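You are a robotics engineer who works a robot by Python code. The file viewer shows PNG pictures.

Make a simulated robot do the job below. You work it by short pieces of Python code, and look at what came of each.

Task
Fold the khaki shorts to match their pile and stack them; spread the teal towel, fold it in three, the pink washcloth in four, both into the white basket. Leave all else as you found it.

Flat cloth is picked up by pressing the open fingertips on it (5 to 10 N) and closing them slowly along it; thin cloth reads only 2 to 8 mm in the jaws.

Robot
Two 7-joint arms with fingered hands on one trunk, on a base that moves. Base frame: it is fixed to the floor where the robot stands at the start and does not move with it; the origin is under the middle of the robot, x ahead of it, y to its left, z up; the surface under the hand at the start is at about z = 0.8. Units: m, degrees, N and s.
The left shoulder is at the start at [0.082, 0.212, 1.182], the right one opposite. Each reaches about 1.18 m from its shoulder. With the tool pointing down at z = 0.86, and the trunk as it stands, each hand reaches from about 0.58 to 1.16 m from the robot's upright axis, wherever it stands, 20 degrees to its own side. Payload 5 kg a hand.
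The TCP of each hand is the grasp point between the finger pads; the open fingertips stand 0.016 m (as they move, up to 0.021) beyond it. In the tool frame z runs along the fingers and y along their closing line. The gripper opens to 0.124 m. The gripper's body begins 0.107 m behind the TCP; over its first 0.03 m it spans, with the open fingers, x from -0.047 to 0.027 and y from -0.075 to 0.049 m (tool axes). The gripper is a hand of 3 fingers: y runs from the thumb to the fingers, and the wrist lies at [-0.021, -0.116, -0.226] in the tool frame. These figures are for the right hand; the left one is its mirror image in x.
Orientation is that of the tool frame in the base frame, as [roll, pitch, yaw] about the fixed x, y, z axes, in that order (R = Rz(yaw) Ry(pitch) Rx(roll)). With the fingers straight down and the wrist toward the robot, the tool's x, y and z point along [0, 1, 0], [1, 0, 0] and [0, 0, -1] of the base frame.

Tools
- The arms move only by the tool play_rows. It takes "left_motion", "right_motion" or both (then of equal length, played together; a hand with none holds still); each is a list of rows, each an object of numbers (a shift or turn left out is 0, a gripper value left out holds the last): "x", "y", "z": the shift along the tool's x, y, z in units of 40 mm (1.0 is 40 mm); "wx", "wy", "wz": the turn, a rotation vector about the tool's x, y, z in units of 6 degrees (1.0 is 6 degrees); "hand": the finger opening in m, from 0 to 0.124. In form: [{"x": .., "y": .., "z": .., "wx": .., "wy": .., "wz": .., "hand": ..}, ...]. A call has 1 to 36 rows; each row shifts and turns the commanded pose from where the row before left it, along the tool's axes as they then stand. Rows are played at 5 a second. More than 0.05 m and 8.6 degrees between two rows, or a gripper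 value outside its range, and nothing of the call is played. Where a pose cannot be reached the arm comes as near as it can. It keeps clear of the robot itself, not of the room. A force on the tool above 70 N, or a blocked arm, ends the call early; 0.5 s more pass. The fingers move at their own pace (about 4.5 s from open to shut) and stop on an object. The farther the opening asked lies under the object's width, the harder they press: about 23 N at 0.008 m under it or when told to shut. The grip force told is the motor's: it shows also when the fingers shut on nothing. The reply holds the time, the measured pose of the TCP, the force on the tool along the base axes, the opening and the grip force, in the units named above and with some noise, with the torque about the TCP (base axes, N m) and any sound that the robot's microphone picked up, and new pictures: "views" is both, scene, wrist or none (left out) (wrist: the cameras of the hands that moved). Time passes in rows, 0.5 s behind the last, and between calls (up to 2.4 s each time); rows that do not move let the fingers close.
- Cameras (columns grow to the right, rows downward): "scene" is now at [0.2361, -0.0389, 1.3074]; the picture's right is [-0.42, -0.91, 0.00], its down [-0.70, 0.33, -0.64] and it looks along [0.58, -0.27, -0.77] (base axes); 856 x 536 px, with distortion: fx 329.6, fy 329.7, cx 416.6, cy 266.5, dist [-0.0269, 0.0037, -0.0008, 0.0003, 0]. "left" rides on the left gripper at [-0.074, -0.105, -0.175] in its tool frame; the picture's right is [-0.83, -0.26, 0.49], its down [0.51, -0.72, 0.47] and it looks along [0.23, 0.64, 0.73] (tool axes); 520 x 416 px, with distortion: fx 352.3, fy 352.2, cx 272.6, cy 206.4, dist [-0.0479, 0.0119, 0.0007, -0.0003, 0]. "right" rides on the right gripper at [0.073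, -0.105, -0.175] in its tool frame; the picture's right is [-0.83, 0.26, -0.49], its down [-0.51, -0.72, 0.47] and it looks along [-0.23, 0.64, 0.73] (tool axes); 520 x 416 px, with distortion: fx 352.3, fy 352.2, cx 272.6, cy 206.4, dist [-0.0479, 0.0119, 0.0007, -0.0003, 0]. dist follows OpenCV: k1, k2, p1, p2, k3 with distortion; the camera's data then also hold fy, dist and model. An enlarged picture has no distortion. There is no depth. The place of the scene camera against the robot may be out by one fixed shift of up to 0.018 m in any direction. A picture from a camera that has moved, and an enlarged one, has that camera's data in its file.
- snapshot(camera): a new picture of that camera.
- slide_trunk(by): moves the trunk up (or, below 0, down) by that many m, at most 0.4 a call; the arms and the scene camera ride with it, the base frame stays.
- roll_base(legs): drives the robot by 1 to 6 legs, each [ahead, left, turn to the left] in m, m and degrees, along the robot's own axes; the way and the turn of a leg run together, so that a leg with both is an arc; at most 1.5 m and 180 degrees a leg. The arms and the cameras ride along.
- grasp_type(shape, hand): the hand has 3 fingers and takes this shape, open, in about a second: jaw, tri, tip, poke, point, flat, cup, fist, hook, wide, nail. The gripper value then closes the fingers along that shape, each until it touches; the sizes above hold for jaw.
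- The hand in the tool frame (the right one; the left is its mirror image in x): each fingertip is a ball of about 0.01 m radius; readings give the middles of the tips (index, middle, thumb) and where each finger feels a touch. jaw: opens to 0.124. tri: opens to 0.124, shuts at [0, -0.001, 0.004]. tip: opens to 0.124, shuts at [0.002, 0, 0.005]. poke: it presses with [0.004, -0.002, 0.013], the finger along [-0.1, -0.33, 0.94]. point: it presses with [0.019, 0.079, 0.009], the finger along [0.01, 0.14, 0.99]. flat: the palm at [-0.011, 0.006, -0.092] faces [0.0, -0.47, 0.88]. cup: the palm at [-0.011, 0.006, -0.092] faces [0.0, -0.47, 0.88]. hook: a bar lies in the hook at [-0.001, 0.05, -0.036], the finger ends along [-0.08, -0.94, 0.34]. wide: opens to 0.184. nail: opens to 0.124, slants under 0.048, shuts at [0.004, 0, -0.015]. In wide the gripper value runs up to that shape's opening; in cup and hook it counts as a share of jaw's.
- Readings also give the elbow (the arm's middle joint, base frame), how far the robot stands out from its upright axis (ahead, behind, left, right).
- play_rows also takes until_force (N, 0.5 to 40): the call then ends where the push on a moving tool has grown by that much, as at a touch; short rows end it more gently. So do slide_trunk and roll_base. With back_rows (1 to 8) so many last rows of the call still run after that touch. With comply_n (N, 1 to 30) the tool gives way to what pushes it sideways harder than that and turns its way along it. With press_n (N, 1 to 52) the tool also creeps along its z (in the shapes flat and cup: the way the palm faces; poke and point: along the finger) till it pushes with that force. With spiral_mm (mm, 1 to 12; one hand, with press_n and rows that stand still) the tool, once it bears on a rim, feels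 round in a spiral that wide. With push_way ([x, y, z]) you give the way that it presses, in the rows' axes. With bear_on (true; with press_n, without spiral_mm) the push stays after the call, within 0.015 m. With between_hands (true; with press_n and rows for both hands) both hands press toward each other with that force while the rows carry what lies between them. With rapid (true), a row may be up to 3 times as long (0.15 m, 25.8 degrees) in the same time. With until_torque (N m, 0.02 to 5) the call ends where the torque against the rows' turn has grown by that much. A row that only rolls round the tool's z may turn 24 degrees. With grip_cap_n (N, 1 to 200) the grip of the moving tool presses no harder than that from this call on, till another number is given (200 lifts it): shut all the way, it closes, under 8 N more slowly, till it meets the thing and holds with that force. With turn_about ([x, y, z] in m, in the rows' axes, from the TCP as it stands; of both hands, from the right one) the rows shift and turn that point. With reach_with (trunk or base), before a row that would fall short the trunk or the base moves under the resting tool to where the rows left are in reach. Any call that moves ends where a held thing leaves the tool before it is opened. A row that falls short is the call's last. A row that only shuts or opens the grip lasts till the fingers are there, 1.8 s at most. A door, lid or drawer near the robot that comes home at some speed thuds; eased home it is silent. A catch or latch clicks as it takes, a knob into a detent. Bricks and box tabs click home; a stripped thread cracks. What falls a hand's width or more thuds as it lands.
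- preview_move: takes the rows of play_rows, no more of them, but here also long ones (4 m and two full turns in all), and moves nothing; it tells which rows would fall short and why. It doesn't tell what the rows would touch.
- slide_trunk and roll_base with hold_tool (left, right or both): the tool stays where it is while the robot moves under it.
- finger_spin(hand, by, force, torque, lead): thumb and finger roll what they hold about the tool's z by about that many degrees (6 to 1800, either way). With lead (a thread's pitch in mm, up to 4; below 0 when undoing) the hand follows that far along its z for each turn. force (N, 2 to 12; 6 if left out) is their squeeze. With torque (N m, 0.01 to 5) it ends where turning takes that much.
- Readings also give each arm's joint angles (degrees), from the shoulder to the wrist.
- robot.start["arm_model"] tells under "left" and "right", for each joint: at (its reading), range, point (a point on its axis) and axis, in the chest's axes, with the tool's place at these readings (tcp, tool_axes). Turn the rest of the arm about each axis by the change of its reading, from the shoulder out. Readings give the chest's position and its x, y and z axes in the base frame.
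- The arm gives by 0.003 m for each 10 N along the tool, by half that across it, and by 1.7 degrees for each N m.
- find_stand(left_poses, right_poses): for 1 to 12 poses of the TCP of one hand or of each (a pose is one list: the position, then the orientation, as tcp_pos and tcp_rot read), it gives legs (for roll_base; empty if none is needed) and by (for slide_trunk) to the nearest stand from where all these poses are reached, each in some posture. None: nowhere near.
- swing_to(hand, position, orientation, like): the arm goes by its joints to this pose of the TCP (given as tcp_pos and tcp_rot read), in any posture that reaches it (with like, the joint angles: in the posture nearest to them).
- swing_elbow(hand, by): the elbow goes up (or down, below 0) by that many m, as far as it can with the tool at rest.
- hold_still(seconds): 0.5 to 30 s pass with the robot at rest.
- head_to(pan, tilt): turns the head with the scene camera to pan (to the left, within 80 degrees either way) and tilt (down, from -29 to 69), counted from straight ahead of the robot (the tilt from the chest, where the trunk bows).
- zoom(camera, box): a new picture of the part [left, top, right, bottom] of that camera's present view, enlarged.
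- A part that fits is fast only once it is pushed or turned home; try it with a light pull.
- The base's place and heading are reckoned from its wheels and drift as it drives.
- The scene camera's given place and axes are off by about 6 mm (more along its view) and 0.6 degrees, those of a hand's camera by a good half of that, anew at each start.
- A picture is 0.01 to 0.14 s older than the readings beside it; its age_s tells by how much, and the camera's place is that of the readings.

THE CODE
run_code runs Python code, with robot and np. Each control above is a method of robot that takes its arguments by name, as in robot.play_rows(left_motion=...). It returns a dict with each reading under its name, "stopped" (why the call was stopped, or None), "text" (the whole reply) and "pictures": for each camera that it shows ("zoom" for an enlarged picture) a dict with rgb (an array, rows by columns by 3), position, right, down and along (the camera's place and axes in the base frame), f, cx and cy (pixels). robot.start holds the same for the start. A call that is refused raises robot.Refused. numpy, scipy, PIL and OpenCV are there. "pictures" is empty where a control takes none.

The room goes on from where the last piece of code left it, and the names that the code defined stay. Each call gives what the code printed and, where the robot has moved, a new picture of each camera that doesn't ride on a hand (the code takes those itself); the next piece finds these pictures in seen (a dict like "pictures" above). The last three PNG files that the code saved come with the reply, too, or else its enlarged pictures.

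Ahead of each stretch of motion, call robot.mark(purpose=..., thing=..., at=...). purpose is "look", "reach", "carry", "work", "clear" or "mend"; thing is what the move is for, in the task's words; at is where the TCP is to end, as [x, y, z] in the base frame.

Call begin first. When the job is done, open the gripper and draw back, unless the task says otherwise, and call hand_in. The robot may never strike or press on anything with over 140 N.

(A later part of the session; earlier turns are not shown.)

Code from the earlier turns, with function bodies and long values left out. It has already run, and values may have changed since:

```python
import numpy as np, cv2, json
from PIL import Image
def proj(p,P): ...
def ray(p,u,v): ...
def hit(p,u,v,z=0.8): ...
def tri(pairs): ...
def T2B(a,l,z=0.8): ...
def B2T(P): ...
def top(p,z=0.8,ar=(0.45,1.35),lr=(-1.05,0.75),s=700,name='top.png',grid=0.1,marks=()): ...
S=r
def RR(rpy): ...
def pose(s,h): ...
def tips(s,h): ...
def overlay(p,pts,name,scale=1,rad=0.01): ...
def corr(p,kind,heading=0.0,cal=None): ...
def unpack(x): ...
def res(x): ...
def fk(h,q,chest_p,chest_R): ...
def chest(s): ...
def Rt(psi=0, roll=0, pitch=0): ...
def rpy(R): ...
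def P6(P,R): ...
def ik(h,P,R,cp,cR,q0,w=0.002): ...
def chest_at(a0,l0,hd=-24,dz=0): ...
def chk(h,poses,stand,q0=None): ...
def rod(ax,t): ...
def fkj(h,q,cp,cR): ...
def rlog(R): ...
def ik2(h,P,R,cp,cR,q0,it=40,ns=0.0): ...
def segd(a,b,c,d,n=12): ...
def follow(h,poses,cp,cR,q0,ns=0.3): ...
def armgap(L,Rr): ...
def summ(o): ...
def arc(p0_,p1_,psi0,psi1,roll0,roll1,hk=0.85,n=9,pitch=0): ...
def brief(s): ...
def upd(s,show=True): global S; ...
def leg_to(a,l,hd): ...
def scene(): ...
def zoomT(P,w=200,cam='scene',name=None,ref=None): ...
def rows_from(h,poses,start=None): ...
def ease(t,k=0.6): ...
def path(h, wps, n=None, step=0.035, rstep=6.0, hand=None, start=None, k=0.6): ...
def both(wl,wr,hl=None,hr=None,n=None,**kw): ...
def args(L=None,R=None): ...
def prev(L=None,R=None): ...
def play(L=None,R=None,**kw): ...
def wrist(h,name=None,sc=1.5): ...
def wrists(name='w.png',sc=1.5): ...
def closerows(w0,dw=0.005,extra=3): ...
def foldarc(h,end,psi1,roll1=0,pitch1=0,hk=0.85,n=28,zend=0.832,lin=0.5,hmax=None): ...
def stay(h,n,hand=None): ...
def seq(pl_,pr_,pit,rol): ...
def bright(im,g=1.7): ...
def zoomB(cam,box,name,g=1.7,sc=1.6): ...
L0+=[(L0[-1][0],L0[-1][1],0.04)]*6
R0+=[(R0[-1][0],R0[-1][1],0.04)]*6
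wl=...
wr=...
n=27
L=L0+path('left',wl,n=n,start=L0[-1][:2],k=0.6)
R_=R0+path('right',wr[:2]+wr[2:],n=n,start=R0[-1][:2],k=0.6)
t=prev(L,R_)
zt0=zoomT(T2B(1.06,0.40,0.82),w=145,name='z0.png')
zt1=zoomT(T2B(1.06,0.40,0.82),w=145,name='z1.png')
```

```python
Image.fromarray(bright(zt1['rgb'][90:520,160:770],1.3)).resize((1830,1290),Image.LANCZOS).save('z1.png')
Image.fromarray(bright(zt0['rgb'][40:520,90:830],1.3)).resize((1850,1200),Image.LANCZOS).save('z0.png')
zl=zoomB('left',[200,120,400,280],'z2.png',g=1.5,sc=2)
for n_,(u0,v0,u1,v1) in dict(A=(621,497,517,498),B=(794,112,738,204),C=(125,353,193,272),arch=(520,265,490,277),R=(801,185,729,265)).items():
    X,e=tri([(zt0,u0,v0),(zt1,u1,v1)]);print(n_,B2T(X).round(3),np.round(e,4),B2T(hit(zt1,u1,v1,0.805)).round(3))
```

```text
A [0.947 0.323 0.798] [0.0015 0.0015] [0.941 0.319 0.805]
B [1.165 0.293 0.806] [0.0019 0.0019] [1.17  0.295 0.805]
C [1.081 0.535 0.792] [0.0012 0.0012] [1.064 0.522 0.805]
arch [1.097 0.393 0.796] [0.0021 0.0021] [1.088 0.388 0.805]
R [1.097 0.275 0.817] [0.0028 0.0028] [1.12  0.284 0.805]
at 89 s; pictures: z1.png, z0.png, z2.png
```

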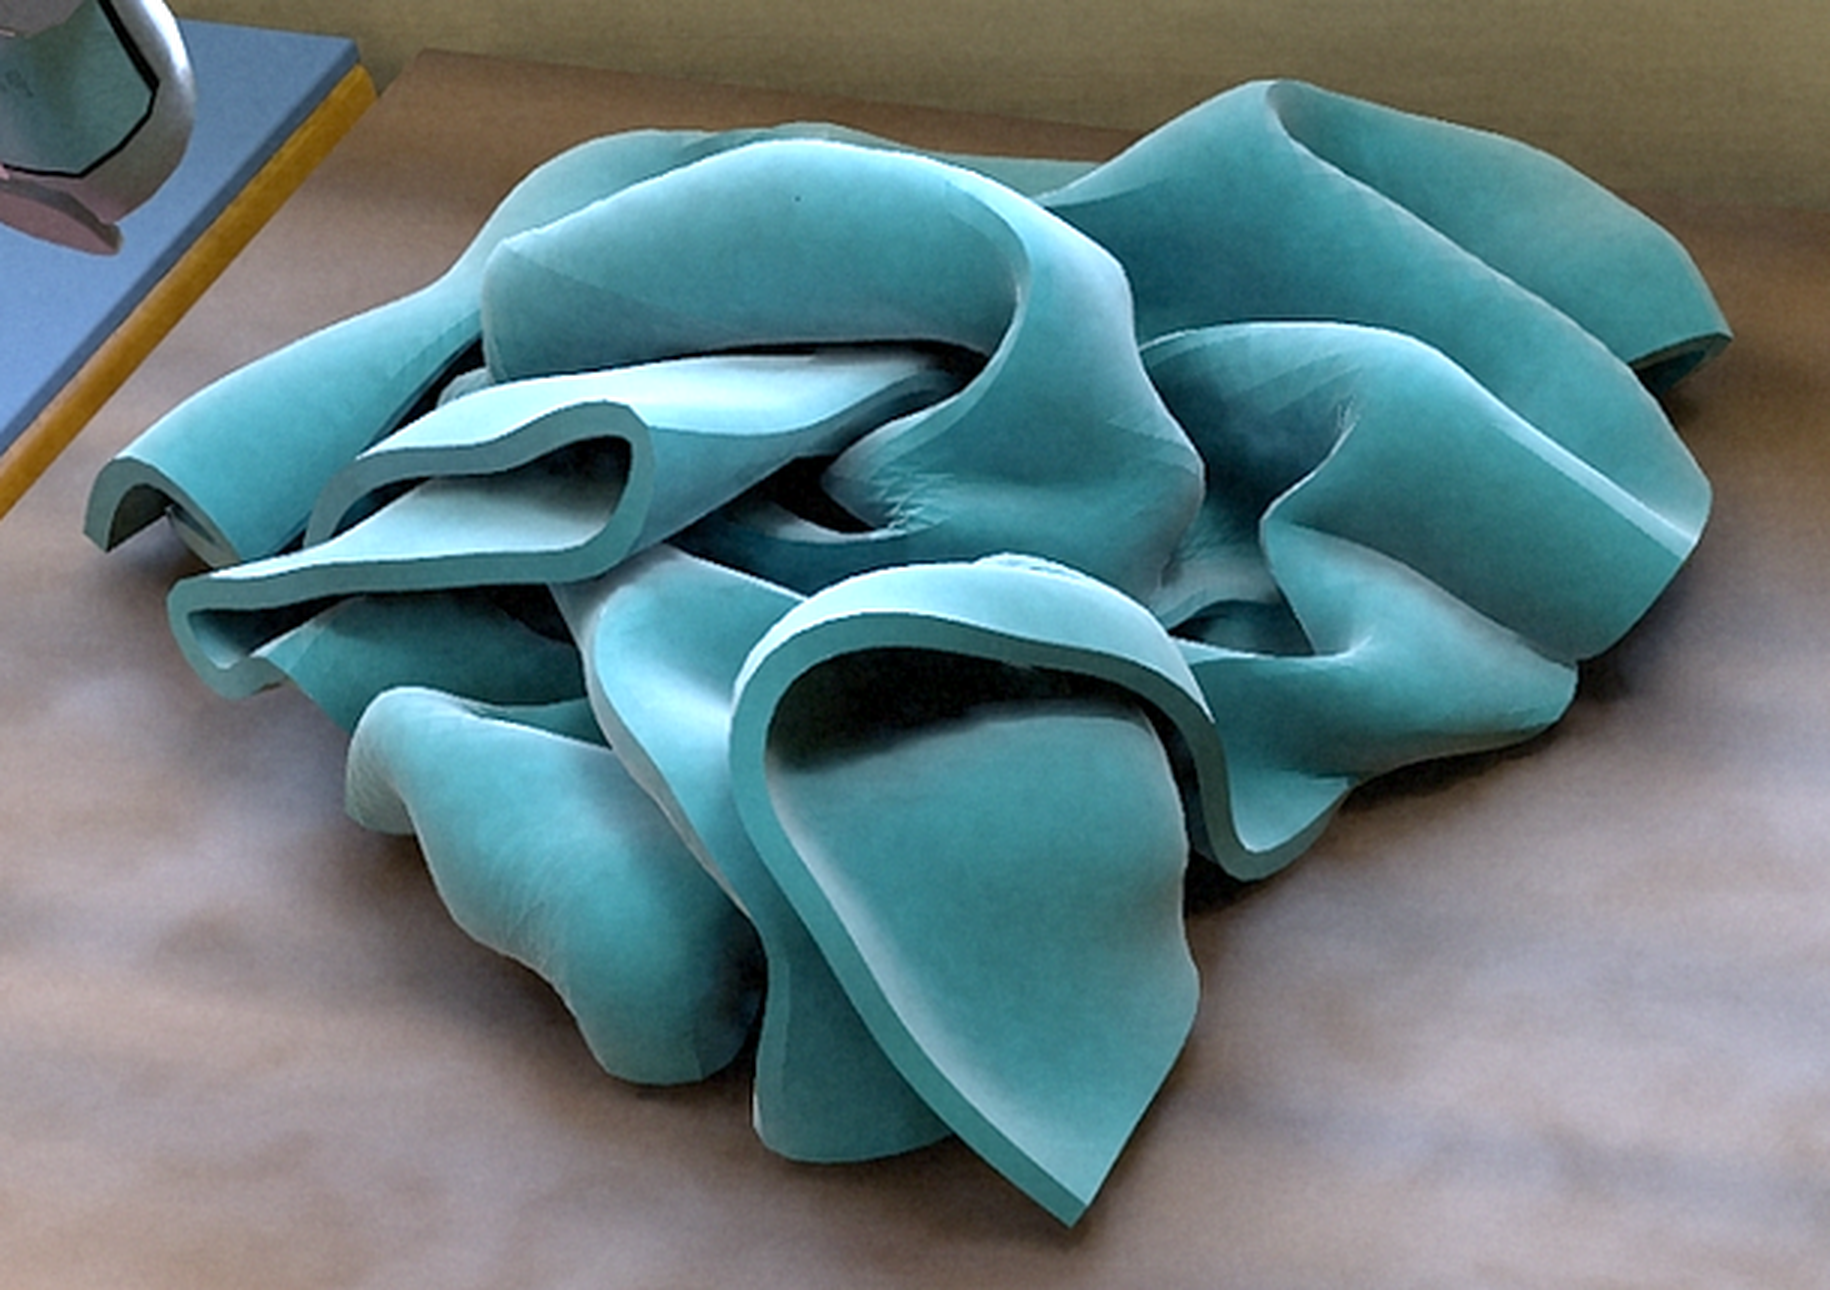

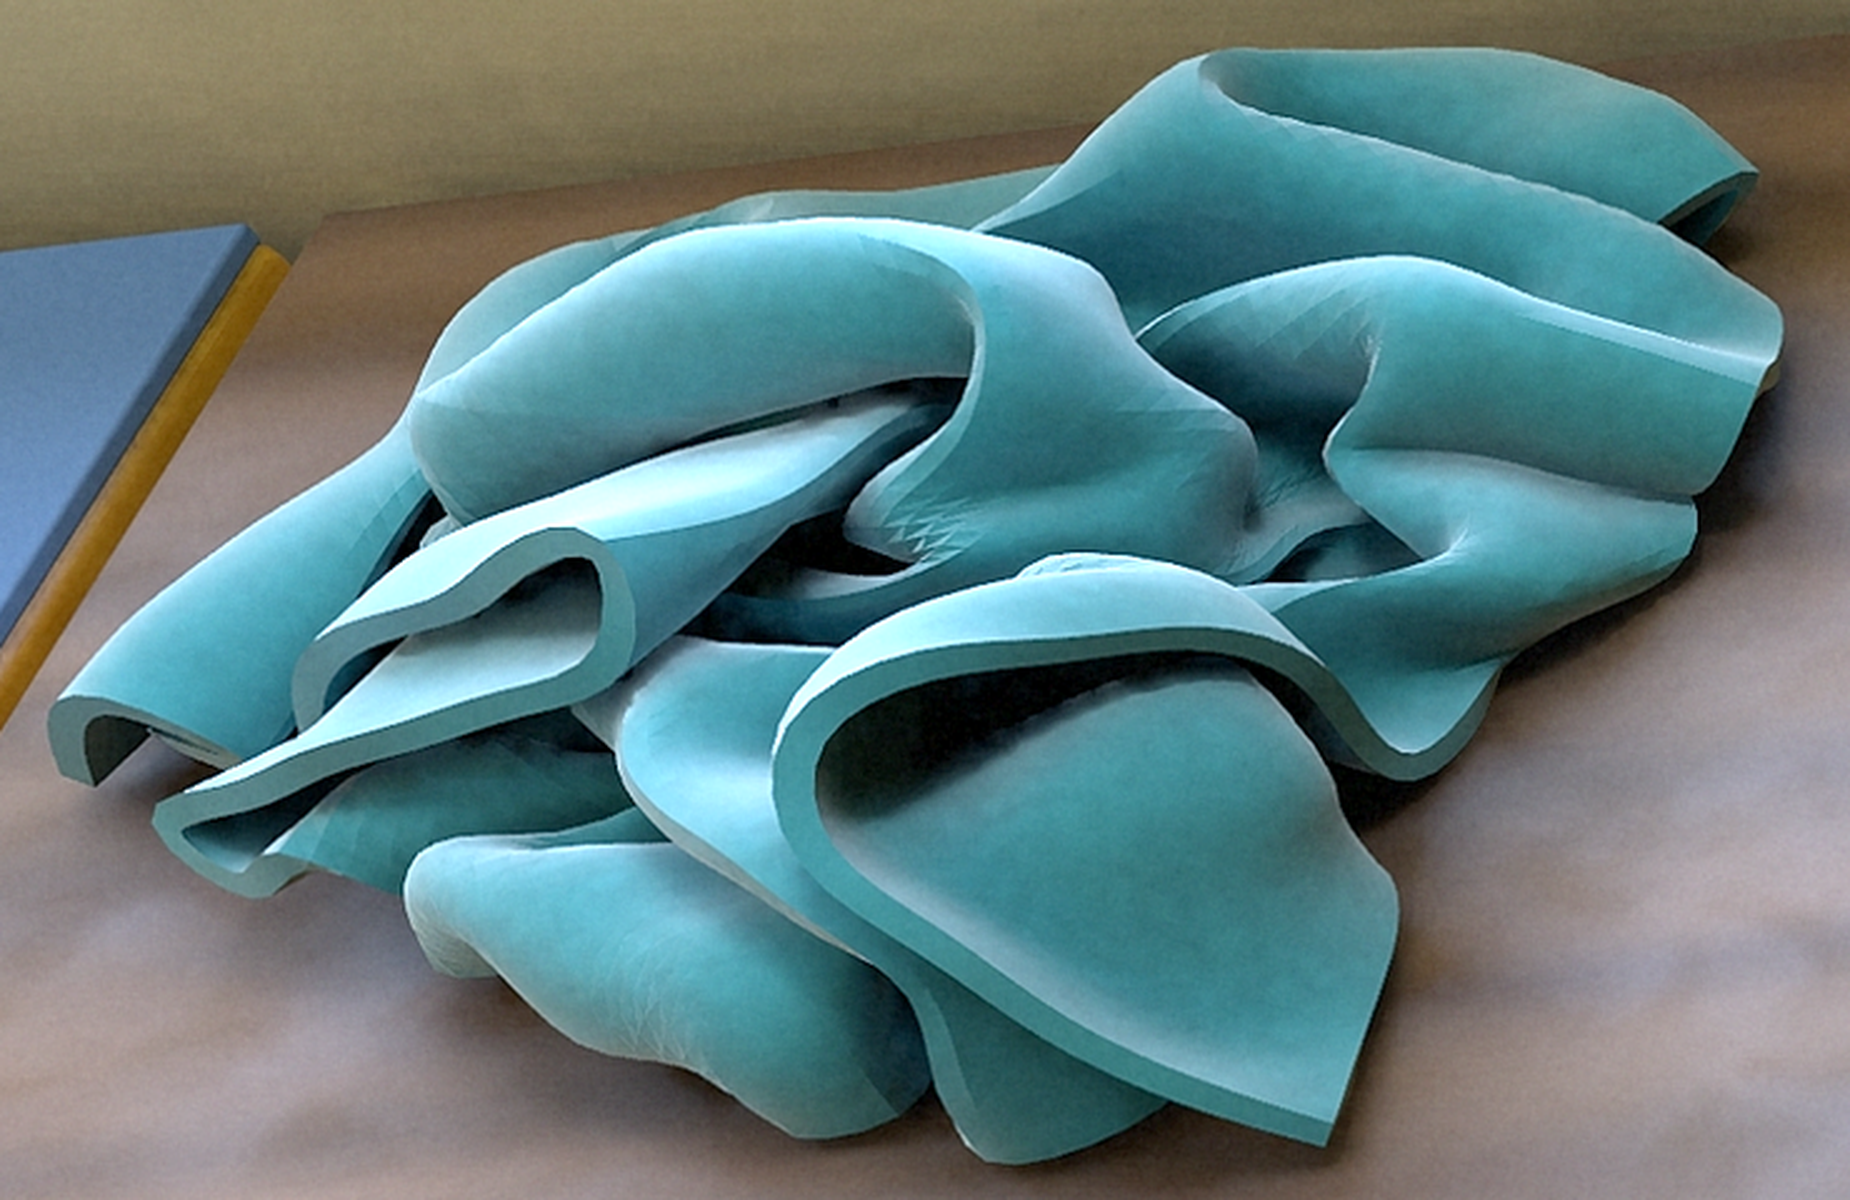

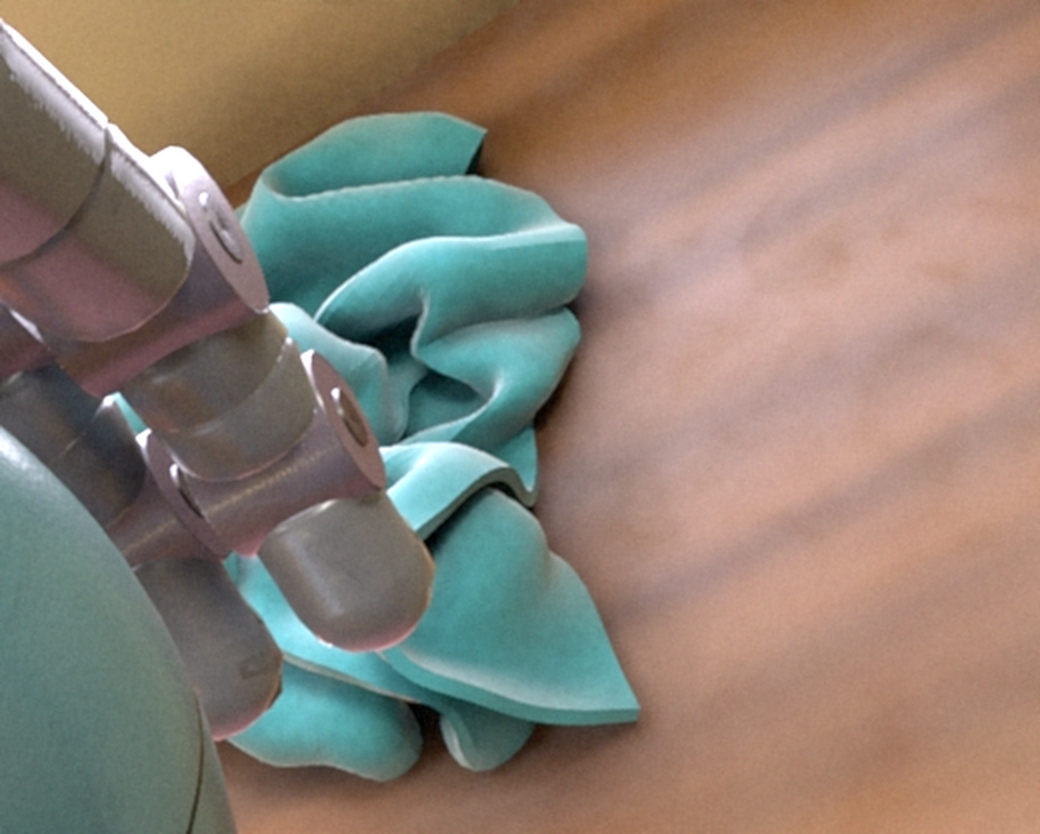

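```python
a=top(zl,z=0.808,ar=(0.9,1.1),lr=(0.25,0.47),s=3000,name='t1.png',grid=0.02)
b=top(zt1,z=0.808,ar=(0.9,1.1),lr=(0.25,0.47),s=3000,name='t2.png',grid=0.02)
def Z1uv(u,v): return (u/3+160,v/3+90)
for n_,(u0,v0,u1,v1) in dict(Atip=(637,710,1090,1200),redge=(570,565,1198,990),fold=(470,770,790,1160),lobe=(385,778,670,1082),dip=(530,503,1250,878)).items():
    X,e=tri([(zl,u0/2,v0/2),(zt1,*Z1uv(u1,v1))]);print(n_,B2T(X).round(3),np.round(e,4))
```

```text
Atip [0.946 0.318 0.806] [0.0006 0.0006]
redge [0.999 0.322 0.801] [0.0014 0.0014]
fold [0.962 0.372 0.791] [0.0002 0.0002]
lobe [0.973 0.396 0.792] [0.0018 0.0018]
dip [1.028 0.326 0.799] [0.0003 0.0003]
at 89 s; pictures: t1.png, t2.png
```

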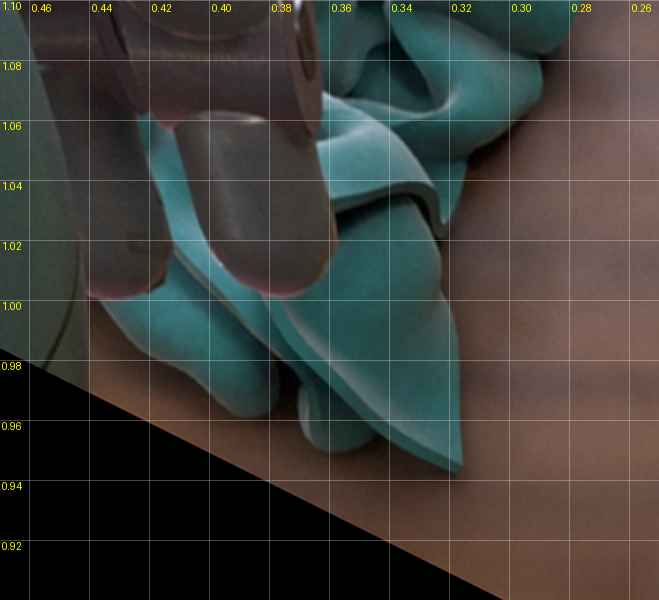

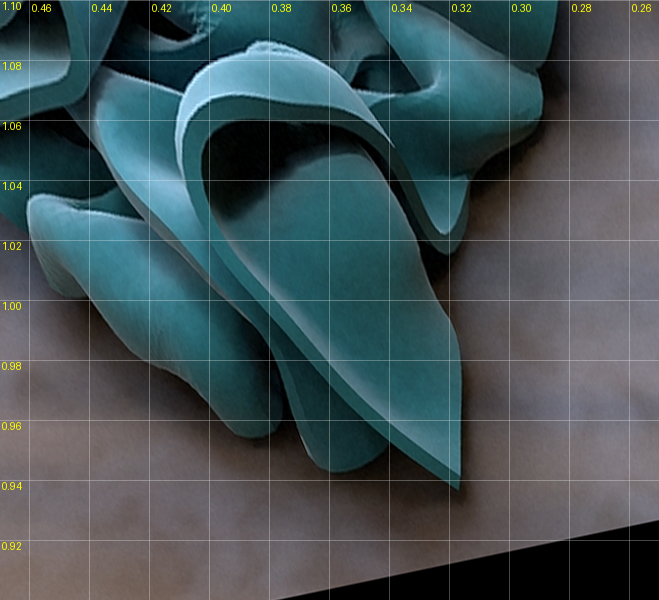

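```python
L,R_=both([(T2B(0.90,0.50,1.03),Rt(-28)),(T2B(0.99,0.60,0.96),Rt(-30))],[(T2B(0.91,0.15,0.97),Rt(12)),(T2B(0.955,0.322,0.865),Rt(15))],hl=0.036,hr=0.032,k=0.6)
print(len(L),np.round([np.linalg.norm(l[0]-r_[0]) for l,r_ in zip(L,R_)],2));t=prev(L,R_)
if 'every row' in t['text']:
    robot.mark(purpose='reach',thing='teal towel, near corner',at=T2B(0.955,0.322,0.815).tolist())
    play(L,R_)
    pl,pr=wrists()
    mk=[B2T(x) for h in('left','right') for x in tips(S,h)]
    top(pl,z=0.808,ar=(0.9,1.2),lr=(0.25,0.62),s=2200,name='t1.png',grid=0.02,marks=mk)
    top(pr,z=0.808,ar=(0.9,1.2),lr=(0.25,0.62),s=2200,name='t2.png',grid=0.02,marks=mk);
```

```text
18 [0.45 0.44 0.44 0.43 0.42 0.41 0.4  0.39 0.38 0.36 0.35 0.34 0.33 0.32
 0.31 0.31 0.3  0.3 ]
every row is in reach
left fingertips at the last pose, as now bent (base frame): [[1.16, 0.116, 0.955], [1.179, 0.13, 0.956], [1.13, 0.17, 0.956]]
right fingertips at the last pose, as now bent (base frame): [[1.034, -0.091, 0.86], [1.03, -0.115, 0.86], [0.973, -0.089, 0.862]]
t=93.0 stop=None
 l T[0.9902 0.5999 0.9597] F[0.6 0.5 0.2] w=0.0372 gf=0.1 q=[109  61 -68  60 101 -66 -37] elbT[0.46 0.61 1.14]
 r T[0.9546 0.322  0.8655] F[-0.2  0.2  0. ] w=0.0312 gf=0.0 q=[106  -5 -79  67  40 -75  59] elbT[ 0.67 -0.13  1.06]
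 base T[ 0.131 -0.002] hd -24.0 chest z 1.192
 extra {"left joints allow a turn about the tool's z of": [40.0, -170.0], "right joints allow a turn about the tool's z of": [60.0, -90.0]}
at 93 s; pictures: scene, w.png, t1.png, t2.png
```

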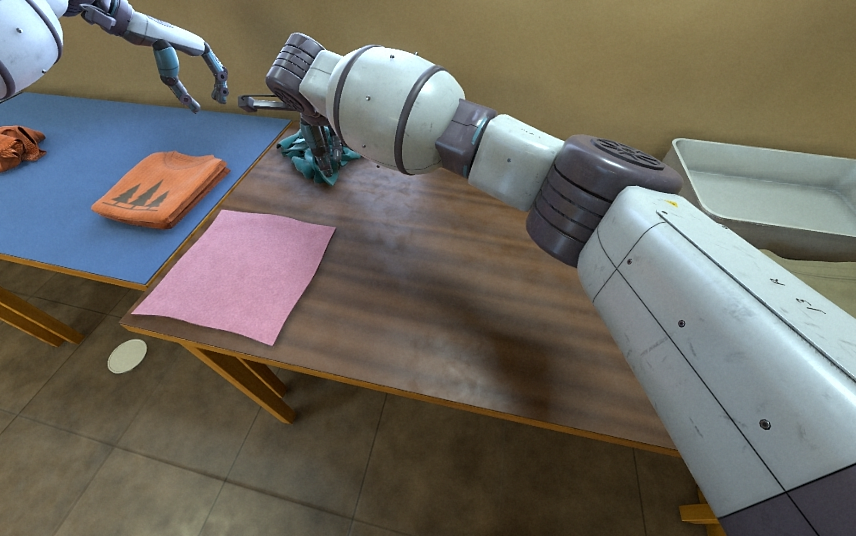

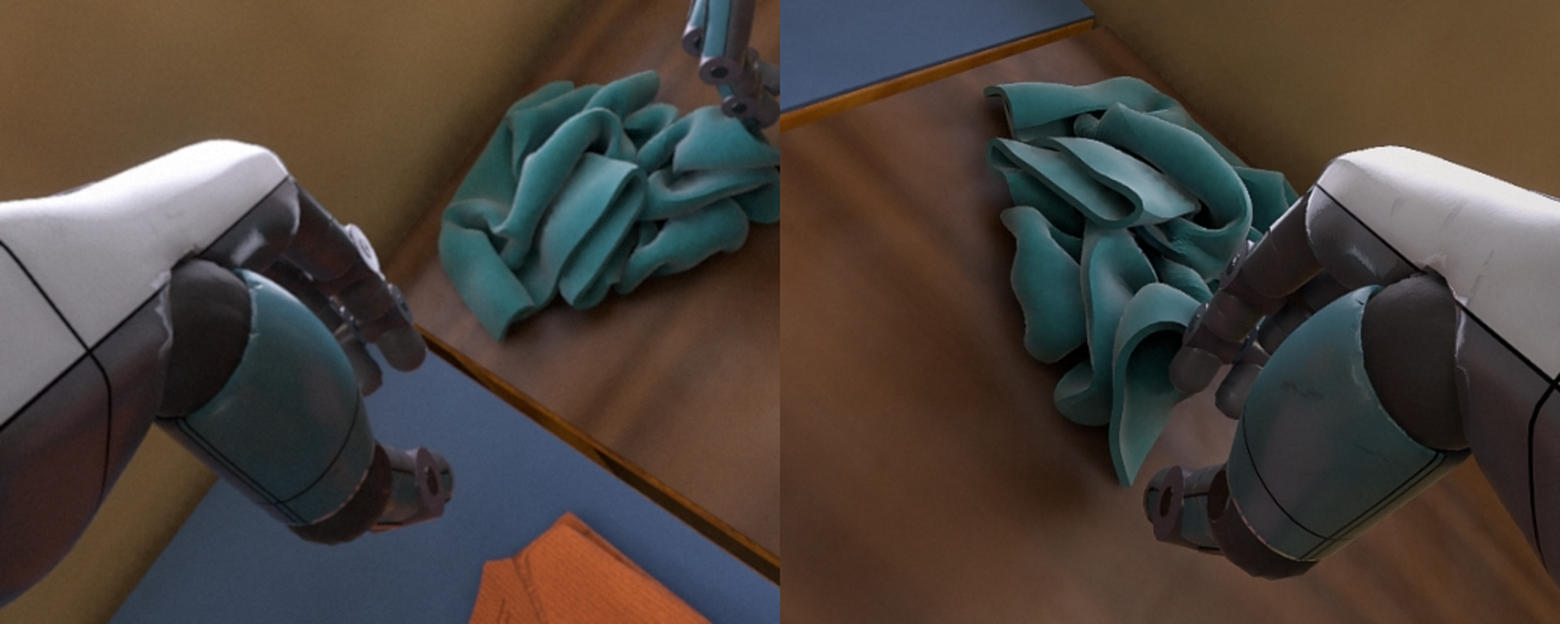

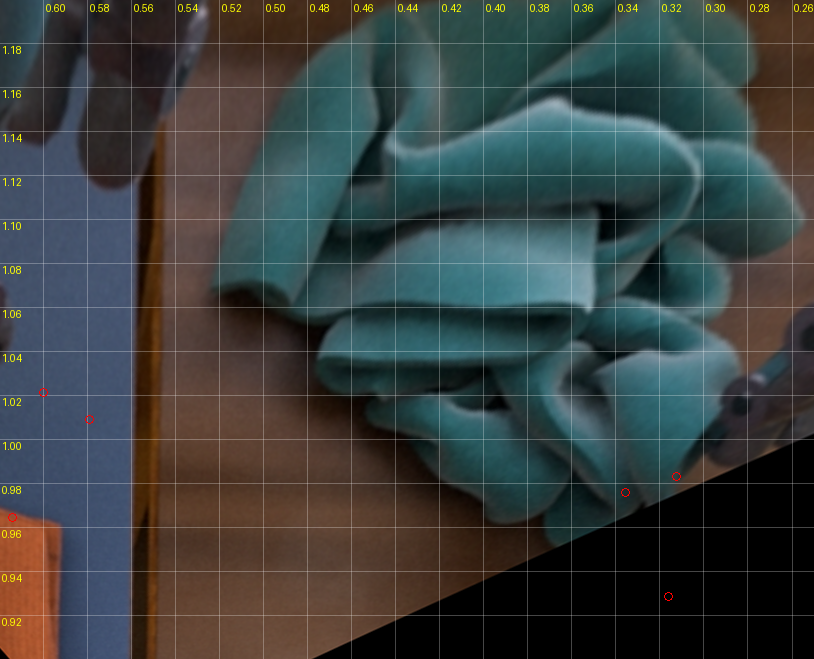

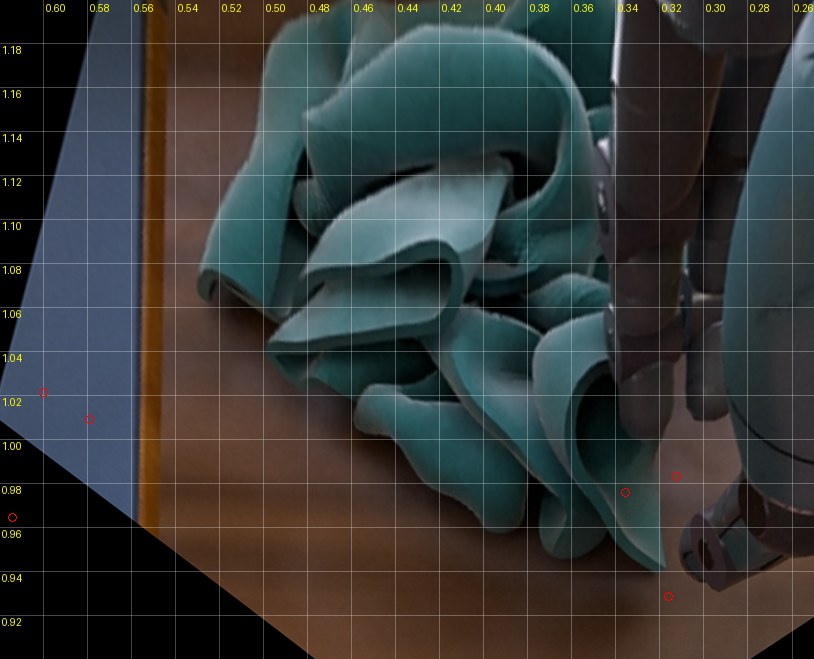

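```python
def pinch(L=None,R=None,w0=0.036,f=7,nstill=9,thing=''):
    if L: L=L+[L[-1]]*nstill
    if R: R=R+[R[-1]]*nstill
    hs=[h for h,x in(('left',L),('right',R)) if x]
    play(L,R,press_n=f)
    fz=[-(np.array(S[h+'_force'])@pose(S,h)[1][:,2]) for h in hs]
    if min(fz)>0.6*f:
        robot.mark(purpose='work',thing=thing,at=S[hs[0]+'_tcp_pos'])
        cr=closerows(w0,extra=2)
        upd(robot.play_rows(**{h+'_motion':cr for h in hs},press_n=f));return True
    print('no full press',fz);return False
R_=path('right',[(T2B(0.955,0.325,0.835),Rt(15))],n=3)
ok=pinch(R=R_,w0=0.032,thing='teal towel, pinch the near corner')
pl,pr=wrists()
```

```text
t=95.7 stop=None
 l T[0.9896 0.5992 0.9605] F[ 0.6  0.5 -0.2] w=0.0372 gf=0.0 q=[109  61 -68  60 100 -66 -37] elbT[0.46 0.61 1.14]
 r T[0.9553 0.325  0.8268] F[-0.4 -1.9  6.8] w=0.0322 gf=0.1 q=[103  -6 -80  66  37 -72  59] elbT[ 0.66 -0.13  1.04]
 base T[ 0.131 -0.002] hd -24.0 chest z 1.192
 extra {'left_mean force': [0.66, 0.18, -0.14], 'right_mean force': [-0.88, -1.32, 5.87], "right joints allow a turn about the tool's z of": [50.0, -90.0]}
t=99.4 stop=None
 l T[0.9896 0.5994 0.9603] F[ 0.7  0.4 -0.2] w=0.0372 gf=0.0 q=[109  61 -68  60 100 -66 -37] elbT[0.46 0.61 1.14]
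 r T[0.9557 0.3259 0.8228] F[0.4 0.3 7.3] w=0.0072 gf=23.1 q=[103  -6 -80  66  37 -71  59] elbT[ 0.66 -0.13  1.04]
 base T[ 0.131 -0.002] hd -24.0 chest z 1.192
 extra {'left_mean force': [0.78, 0.16, -0.22], 'right_mean force': [0.72, -0.42, 5.64], "right joints allow a turn about the tool's z of": [50.0, -90.0]}
at 99 s; pictures: scene, w.png
```

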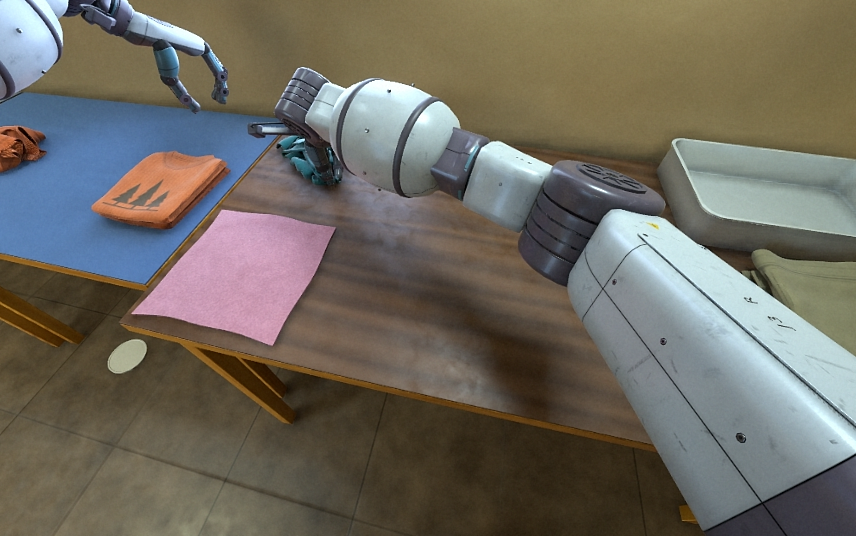

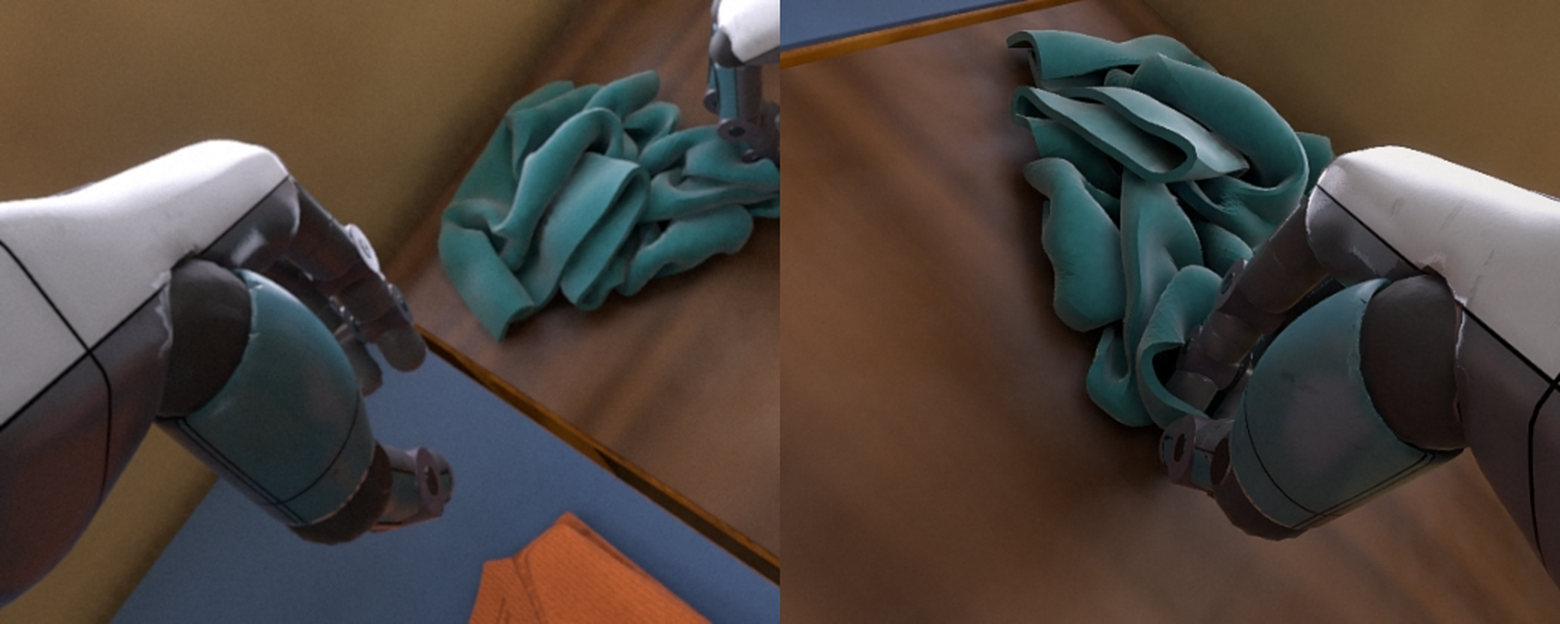

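```python
L,R_=both([(T2B(1.04,0.54,0.895),Rt(-38))],[(T2B(0.95,0.318,0.87),Rt(15)),(T2B(0.925,0.23,0.96),Rt(15))],hl=0.032,n=11,k=0.7)
t=prev(L,R_)
if 'every row' in t['text']:
    robot.mark(purpose='work',thing='teal towel, draw the near corner out',at=R_[-1][0].tolist())
    play(L,R_)
    pl,pr=wrists()
    zoomT(T2B(1.0,0.36,0.86),w=200,name='z1.png')
    top(pl,z=0.808,ar=(0.9,1.2),lr=(0.25,0.62),s=2200,name='t1.png',grid=0.02);
```

```text
every row is in reach
left fingertips at the last pose, as now bent (base frame): [[1.176, 0.043, 0.89], [1.197, 0.054, 0.891], [1.157, 0.096, 0.891]]
right fingertips at the last pose, as now bent (base frame): [[0.952, -0.161, 0.952], [0.945, -0.184, 0.953], [0.932, -0.165, 0.955]]
t=102.1 stop=None
 l T[1.0402 0.5403 0.8947] F[ 0.5  0.2 -0.2] w=0.0343 gf=0.0 q=[106  52 -67  50 102 -66 -47] elbT[0.53 0.56 1.11]
 r T[0.9253 0.2291 0.9566] F[ 0.1  0.3 -0.5] w=0.0036 gf=23.1 q=[115   8 -81  86  50 -80  63] elbT[ 0.69 -0.24  1.13]
 base T[ 0.131 -0.002] hd -24.0 chest z 1.191
 extra {"left joints allow a turn about the tool's z of": [20.0, -170.0], "right joints allow a turn about the tool's z of": [110.0, -130.0]}
at 106 s; pictures: scene, w.png, z1.png, t1.png
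```

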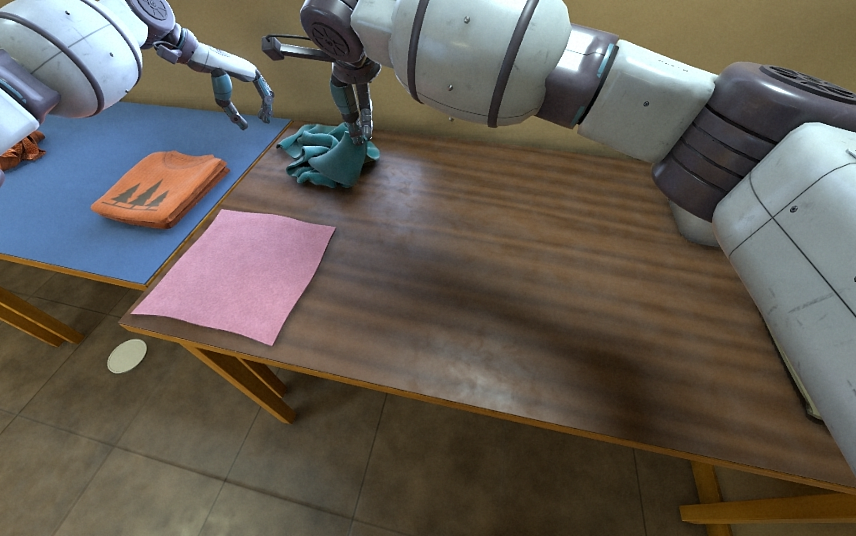

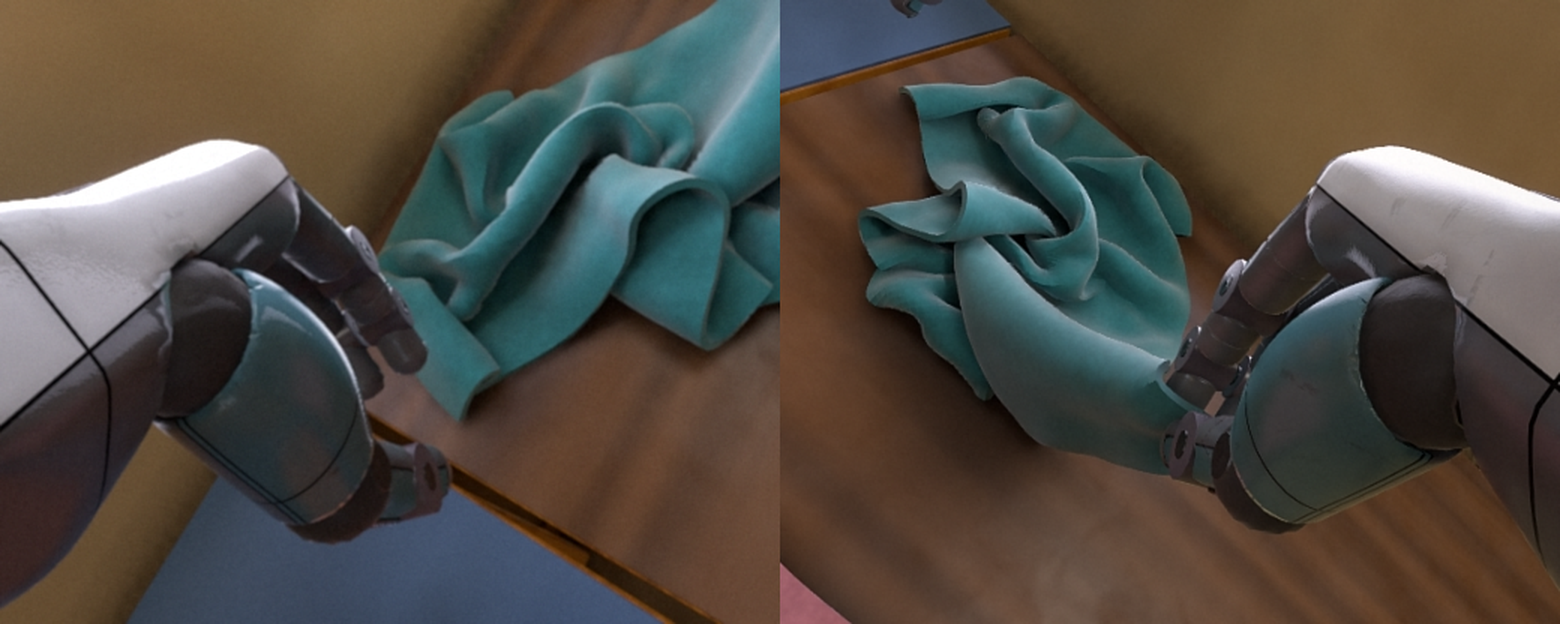

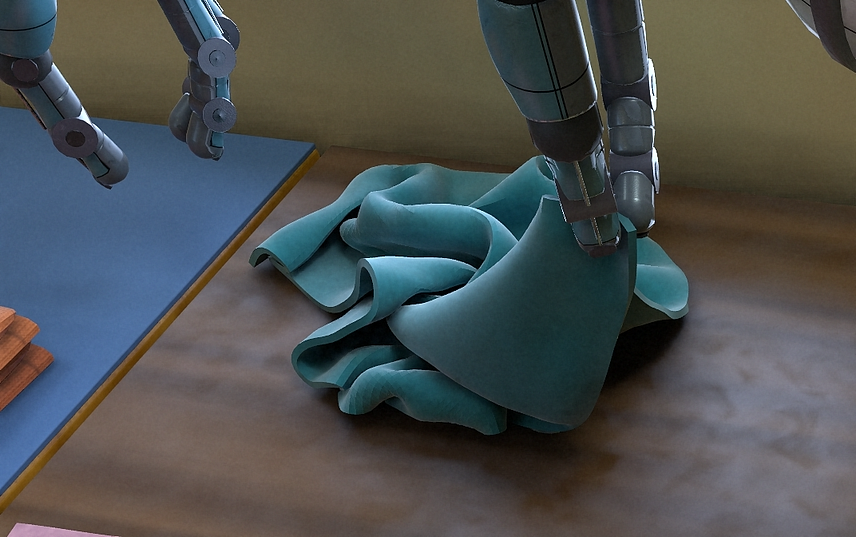

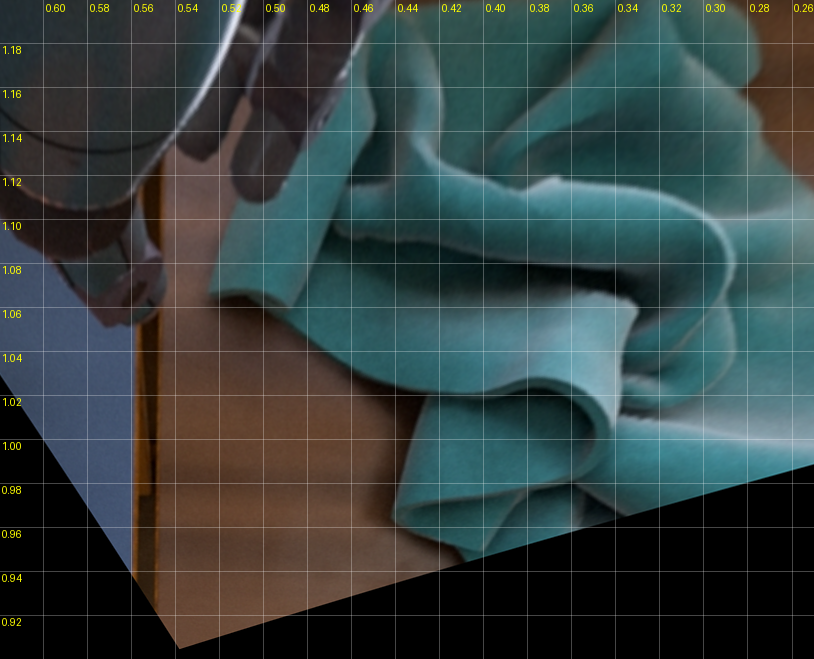

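```python
robot.mark(purpose='reach',thing='teal towel, left corner',at=T2B(1.072,0.514,0.82).tolist())
L=path('left',[(T2B(1.07,0.516,0.858),Rt(-44)),(T2B(1.072,0.514,0.835),Rt(-45))],n=6,hand=0.032)
t=prev(L)
ok=pinch(L=L,w0=0.032,nstill=7,thing='teal towel, pinch the left corner')
pl,pr=wrists();zoomT(T2B(1.06,0.5,0.83),w=150,name='z1.png');
```

```text
every row is in reach
left fingertips at the last pose, as now bent (base frame): [[1.191, 0.006, 0.83], [1.213, 0.015, 0.831], [1.179, 0.059, 0.832]]
t=109.6 stop=None
 l T[1.0725 0.5139 0.8212] F[-0.5  1.1  6.3] w=0.0336 gf=0.1 q=[104  41 -64  34 103 -67 -63] elbT[0.58 0.5  1.08]
 r T[0.9248 0.2294 0.9568] F[-0.2  0.1 -0.2] w=0.0036 gf=22.8 q=[115   8 -81  86  50 -80  63] elbT[ 0.69 -0.24  1.13]
 base T[ 0.131 -0.002] hd -24.0 chest z 1.191
 extra {'left_mean force': [0.62, 0.72, 7.44], 'right_mean force': [0.11, 0.18, -0.34], "left joints allow a turn about the tool's z of": [10.0, -160.0]}
t=113.2 stop=None
 l T[1.0731 0.5139 0.82  ] F[0.8 1.4 8.9] w=0.0084 gf=23.1 q=[104  41 -63  34 103 -67 -63] elbT[0.58 0.5  1.08]
 r T[0.9249 0.2296 0.9571] F[ 0.1  0.3 -0.2] w=0.0036 gf=22.3 q=[115   8 -81  86  50 -80  63] elbT[ 0.69 -0.24  1.13]
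 base T[ 0.131 -0.002] hd -24.0 chest z 1.191
 extra {'left_mean force': [0.64, -0.51, 6.85], 'right_mean force': [0.1, 0.16, -0.26], "left joints allow a turn about the tool's z of": [10.0, -160.0]}
at 117 s; pictures: scene, w.png, z1.png
```

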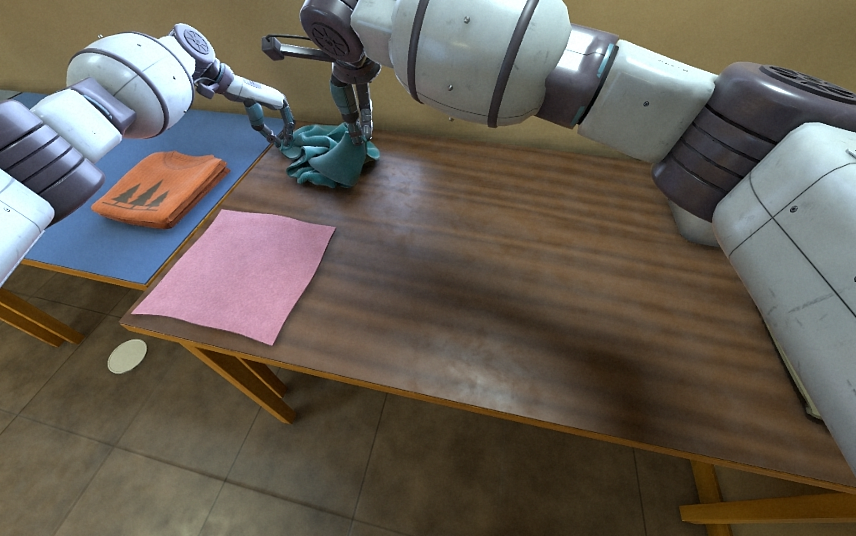

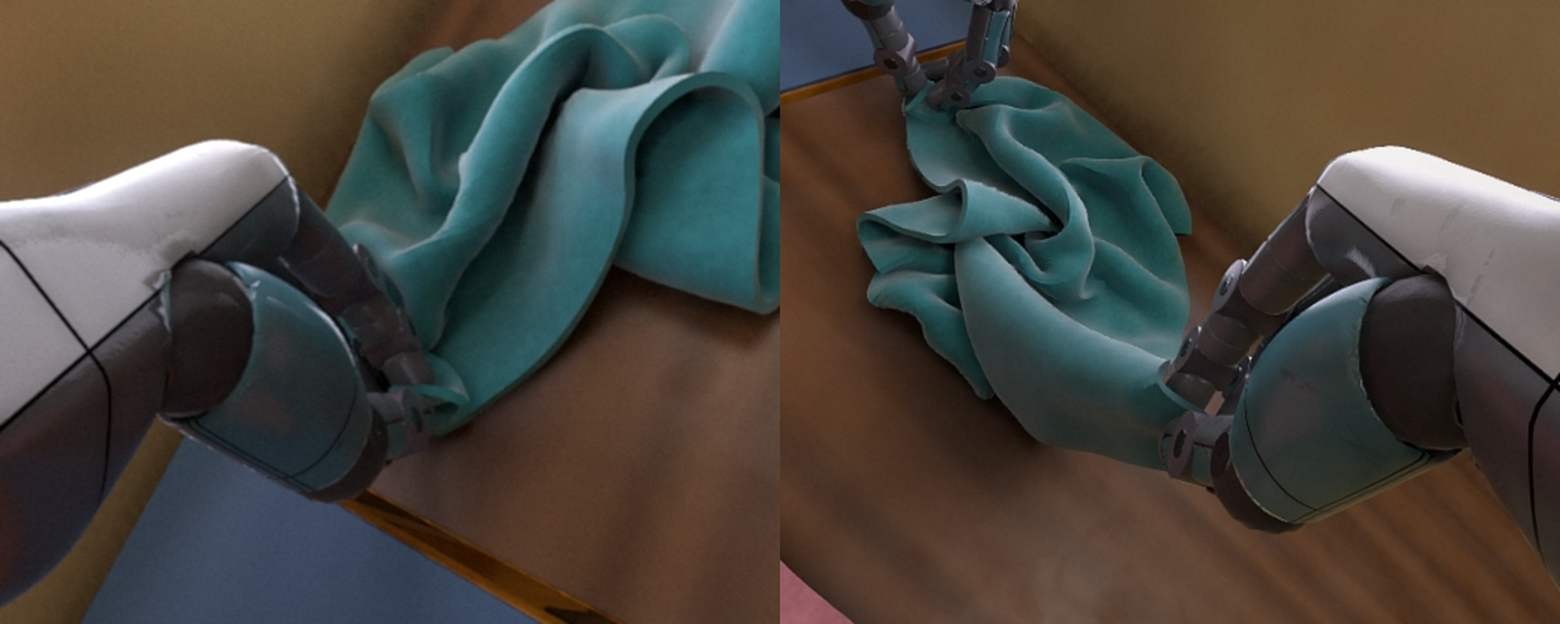

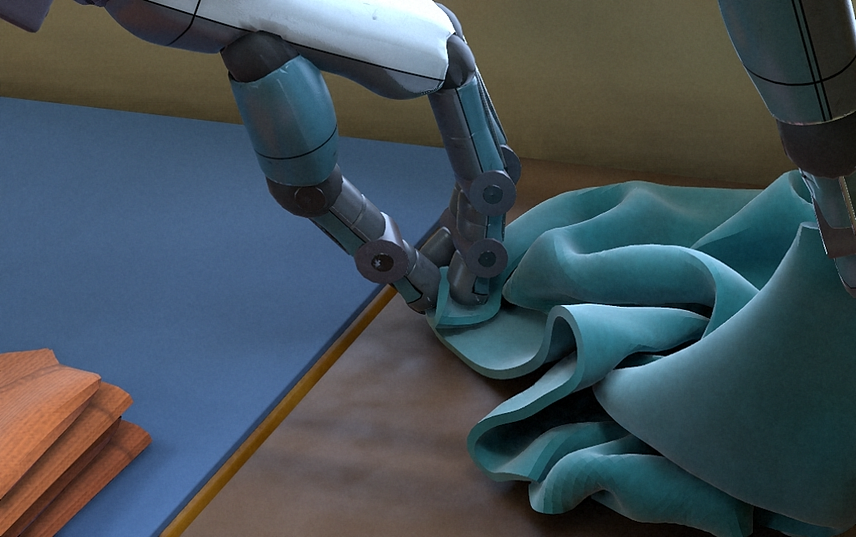

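```python
L,R_=both([(T2B(1.06,0.50,0.90),Rt(-45)),(T2B(1.03,0.46,1.06),Rt(-42,0,-5)),(T2B(0.99,0.33,1.20),Rt(-38,0,-12)),(T2B(0.96,0.15,1.24),Rt(-30,0,-15))],
          [(T2B(0.935,0.16,1.01),Rt(16)),(T2B(0.95,0.06,1.11),Rt(20,0,-5)),(T2B(0.96,-0.10,1.21),Rt(25,0,-12)),(T2B(0.96,-0.30,1.24),Rt(30,0,-15))],n=26,k=0.6)
print(np.round([np.linalg.norm(l[0]-r_[0]) for l,r_ in zip(L,R_)],2));t=prev(L,R_)
if 'every row' in t['text']:
    robot.mark(purpose='work',thing='teal towel, lift and spread',at=L[-1][0].tolist())
    play(L,R_)
    pl,pr=wrists()
```

```text
[0.35 0.36 0.36 0.37 0.37 0.38 0.39 0.4  0.4  0.41 0.42 0.43 0.44 0.44
 0.44 0.45 0.45 0.45 0.45 0.45 0.45 0.45 0.45 0.45 0.45 0.45]
every row is in reach
left fingertips at the last pose, as now bent (base frame): [[0.939, -0.272, 1.231], [0.955, -0.254, 1.234], [0.933, -0.253, 1.231]]
right fingertips at the last pose, as now bent (base frame): [[0.768, -0.655, 1.238], [0.764, -0.678, 1.242], [0.749, -0.663, 1.237]]
t=125.8 stop=None
 l T[0.961  0.1474 1.2338] F[-0.1  0.2 -0.9] w=0.0029 gf=23.3 q=[127  46 -67  98  73 -72  20] elbT[0.56 0.53 1.23]
 r T[ 0.9607 -0.2988  1.2413] F[-0.2  0.5 -0.4] w=0.0034 gf=23.0 q=[123  57 -62  96  80 -71   6] elbT[ 0.5  -0.6   1.21]
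 base T[ 0.131 -0.002] hd -24.0 chest z 1.194
 extra {"left joints allow a turn about the tool's z of": [170.0, -170.0], "right joints allow a turn about the tool's z of": [180.0, -160.0]}
at 128 s; pictures: scene, w.png
```

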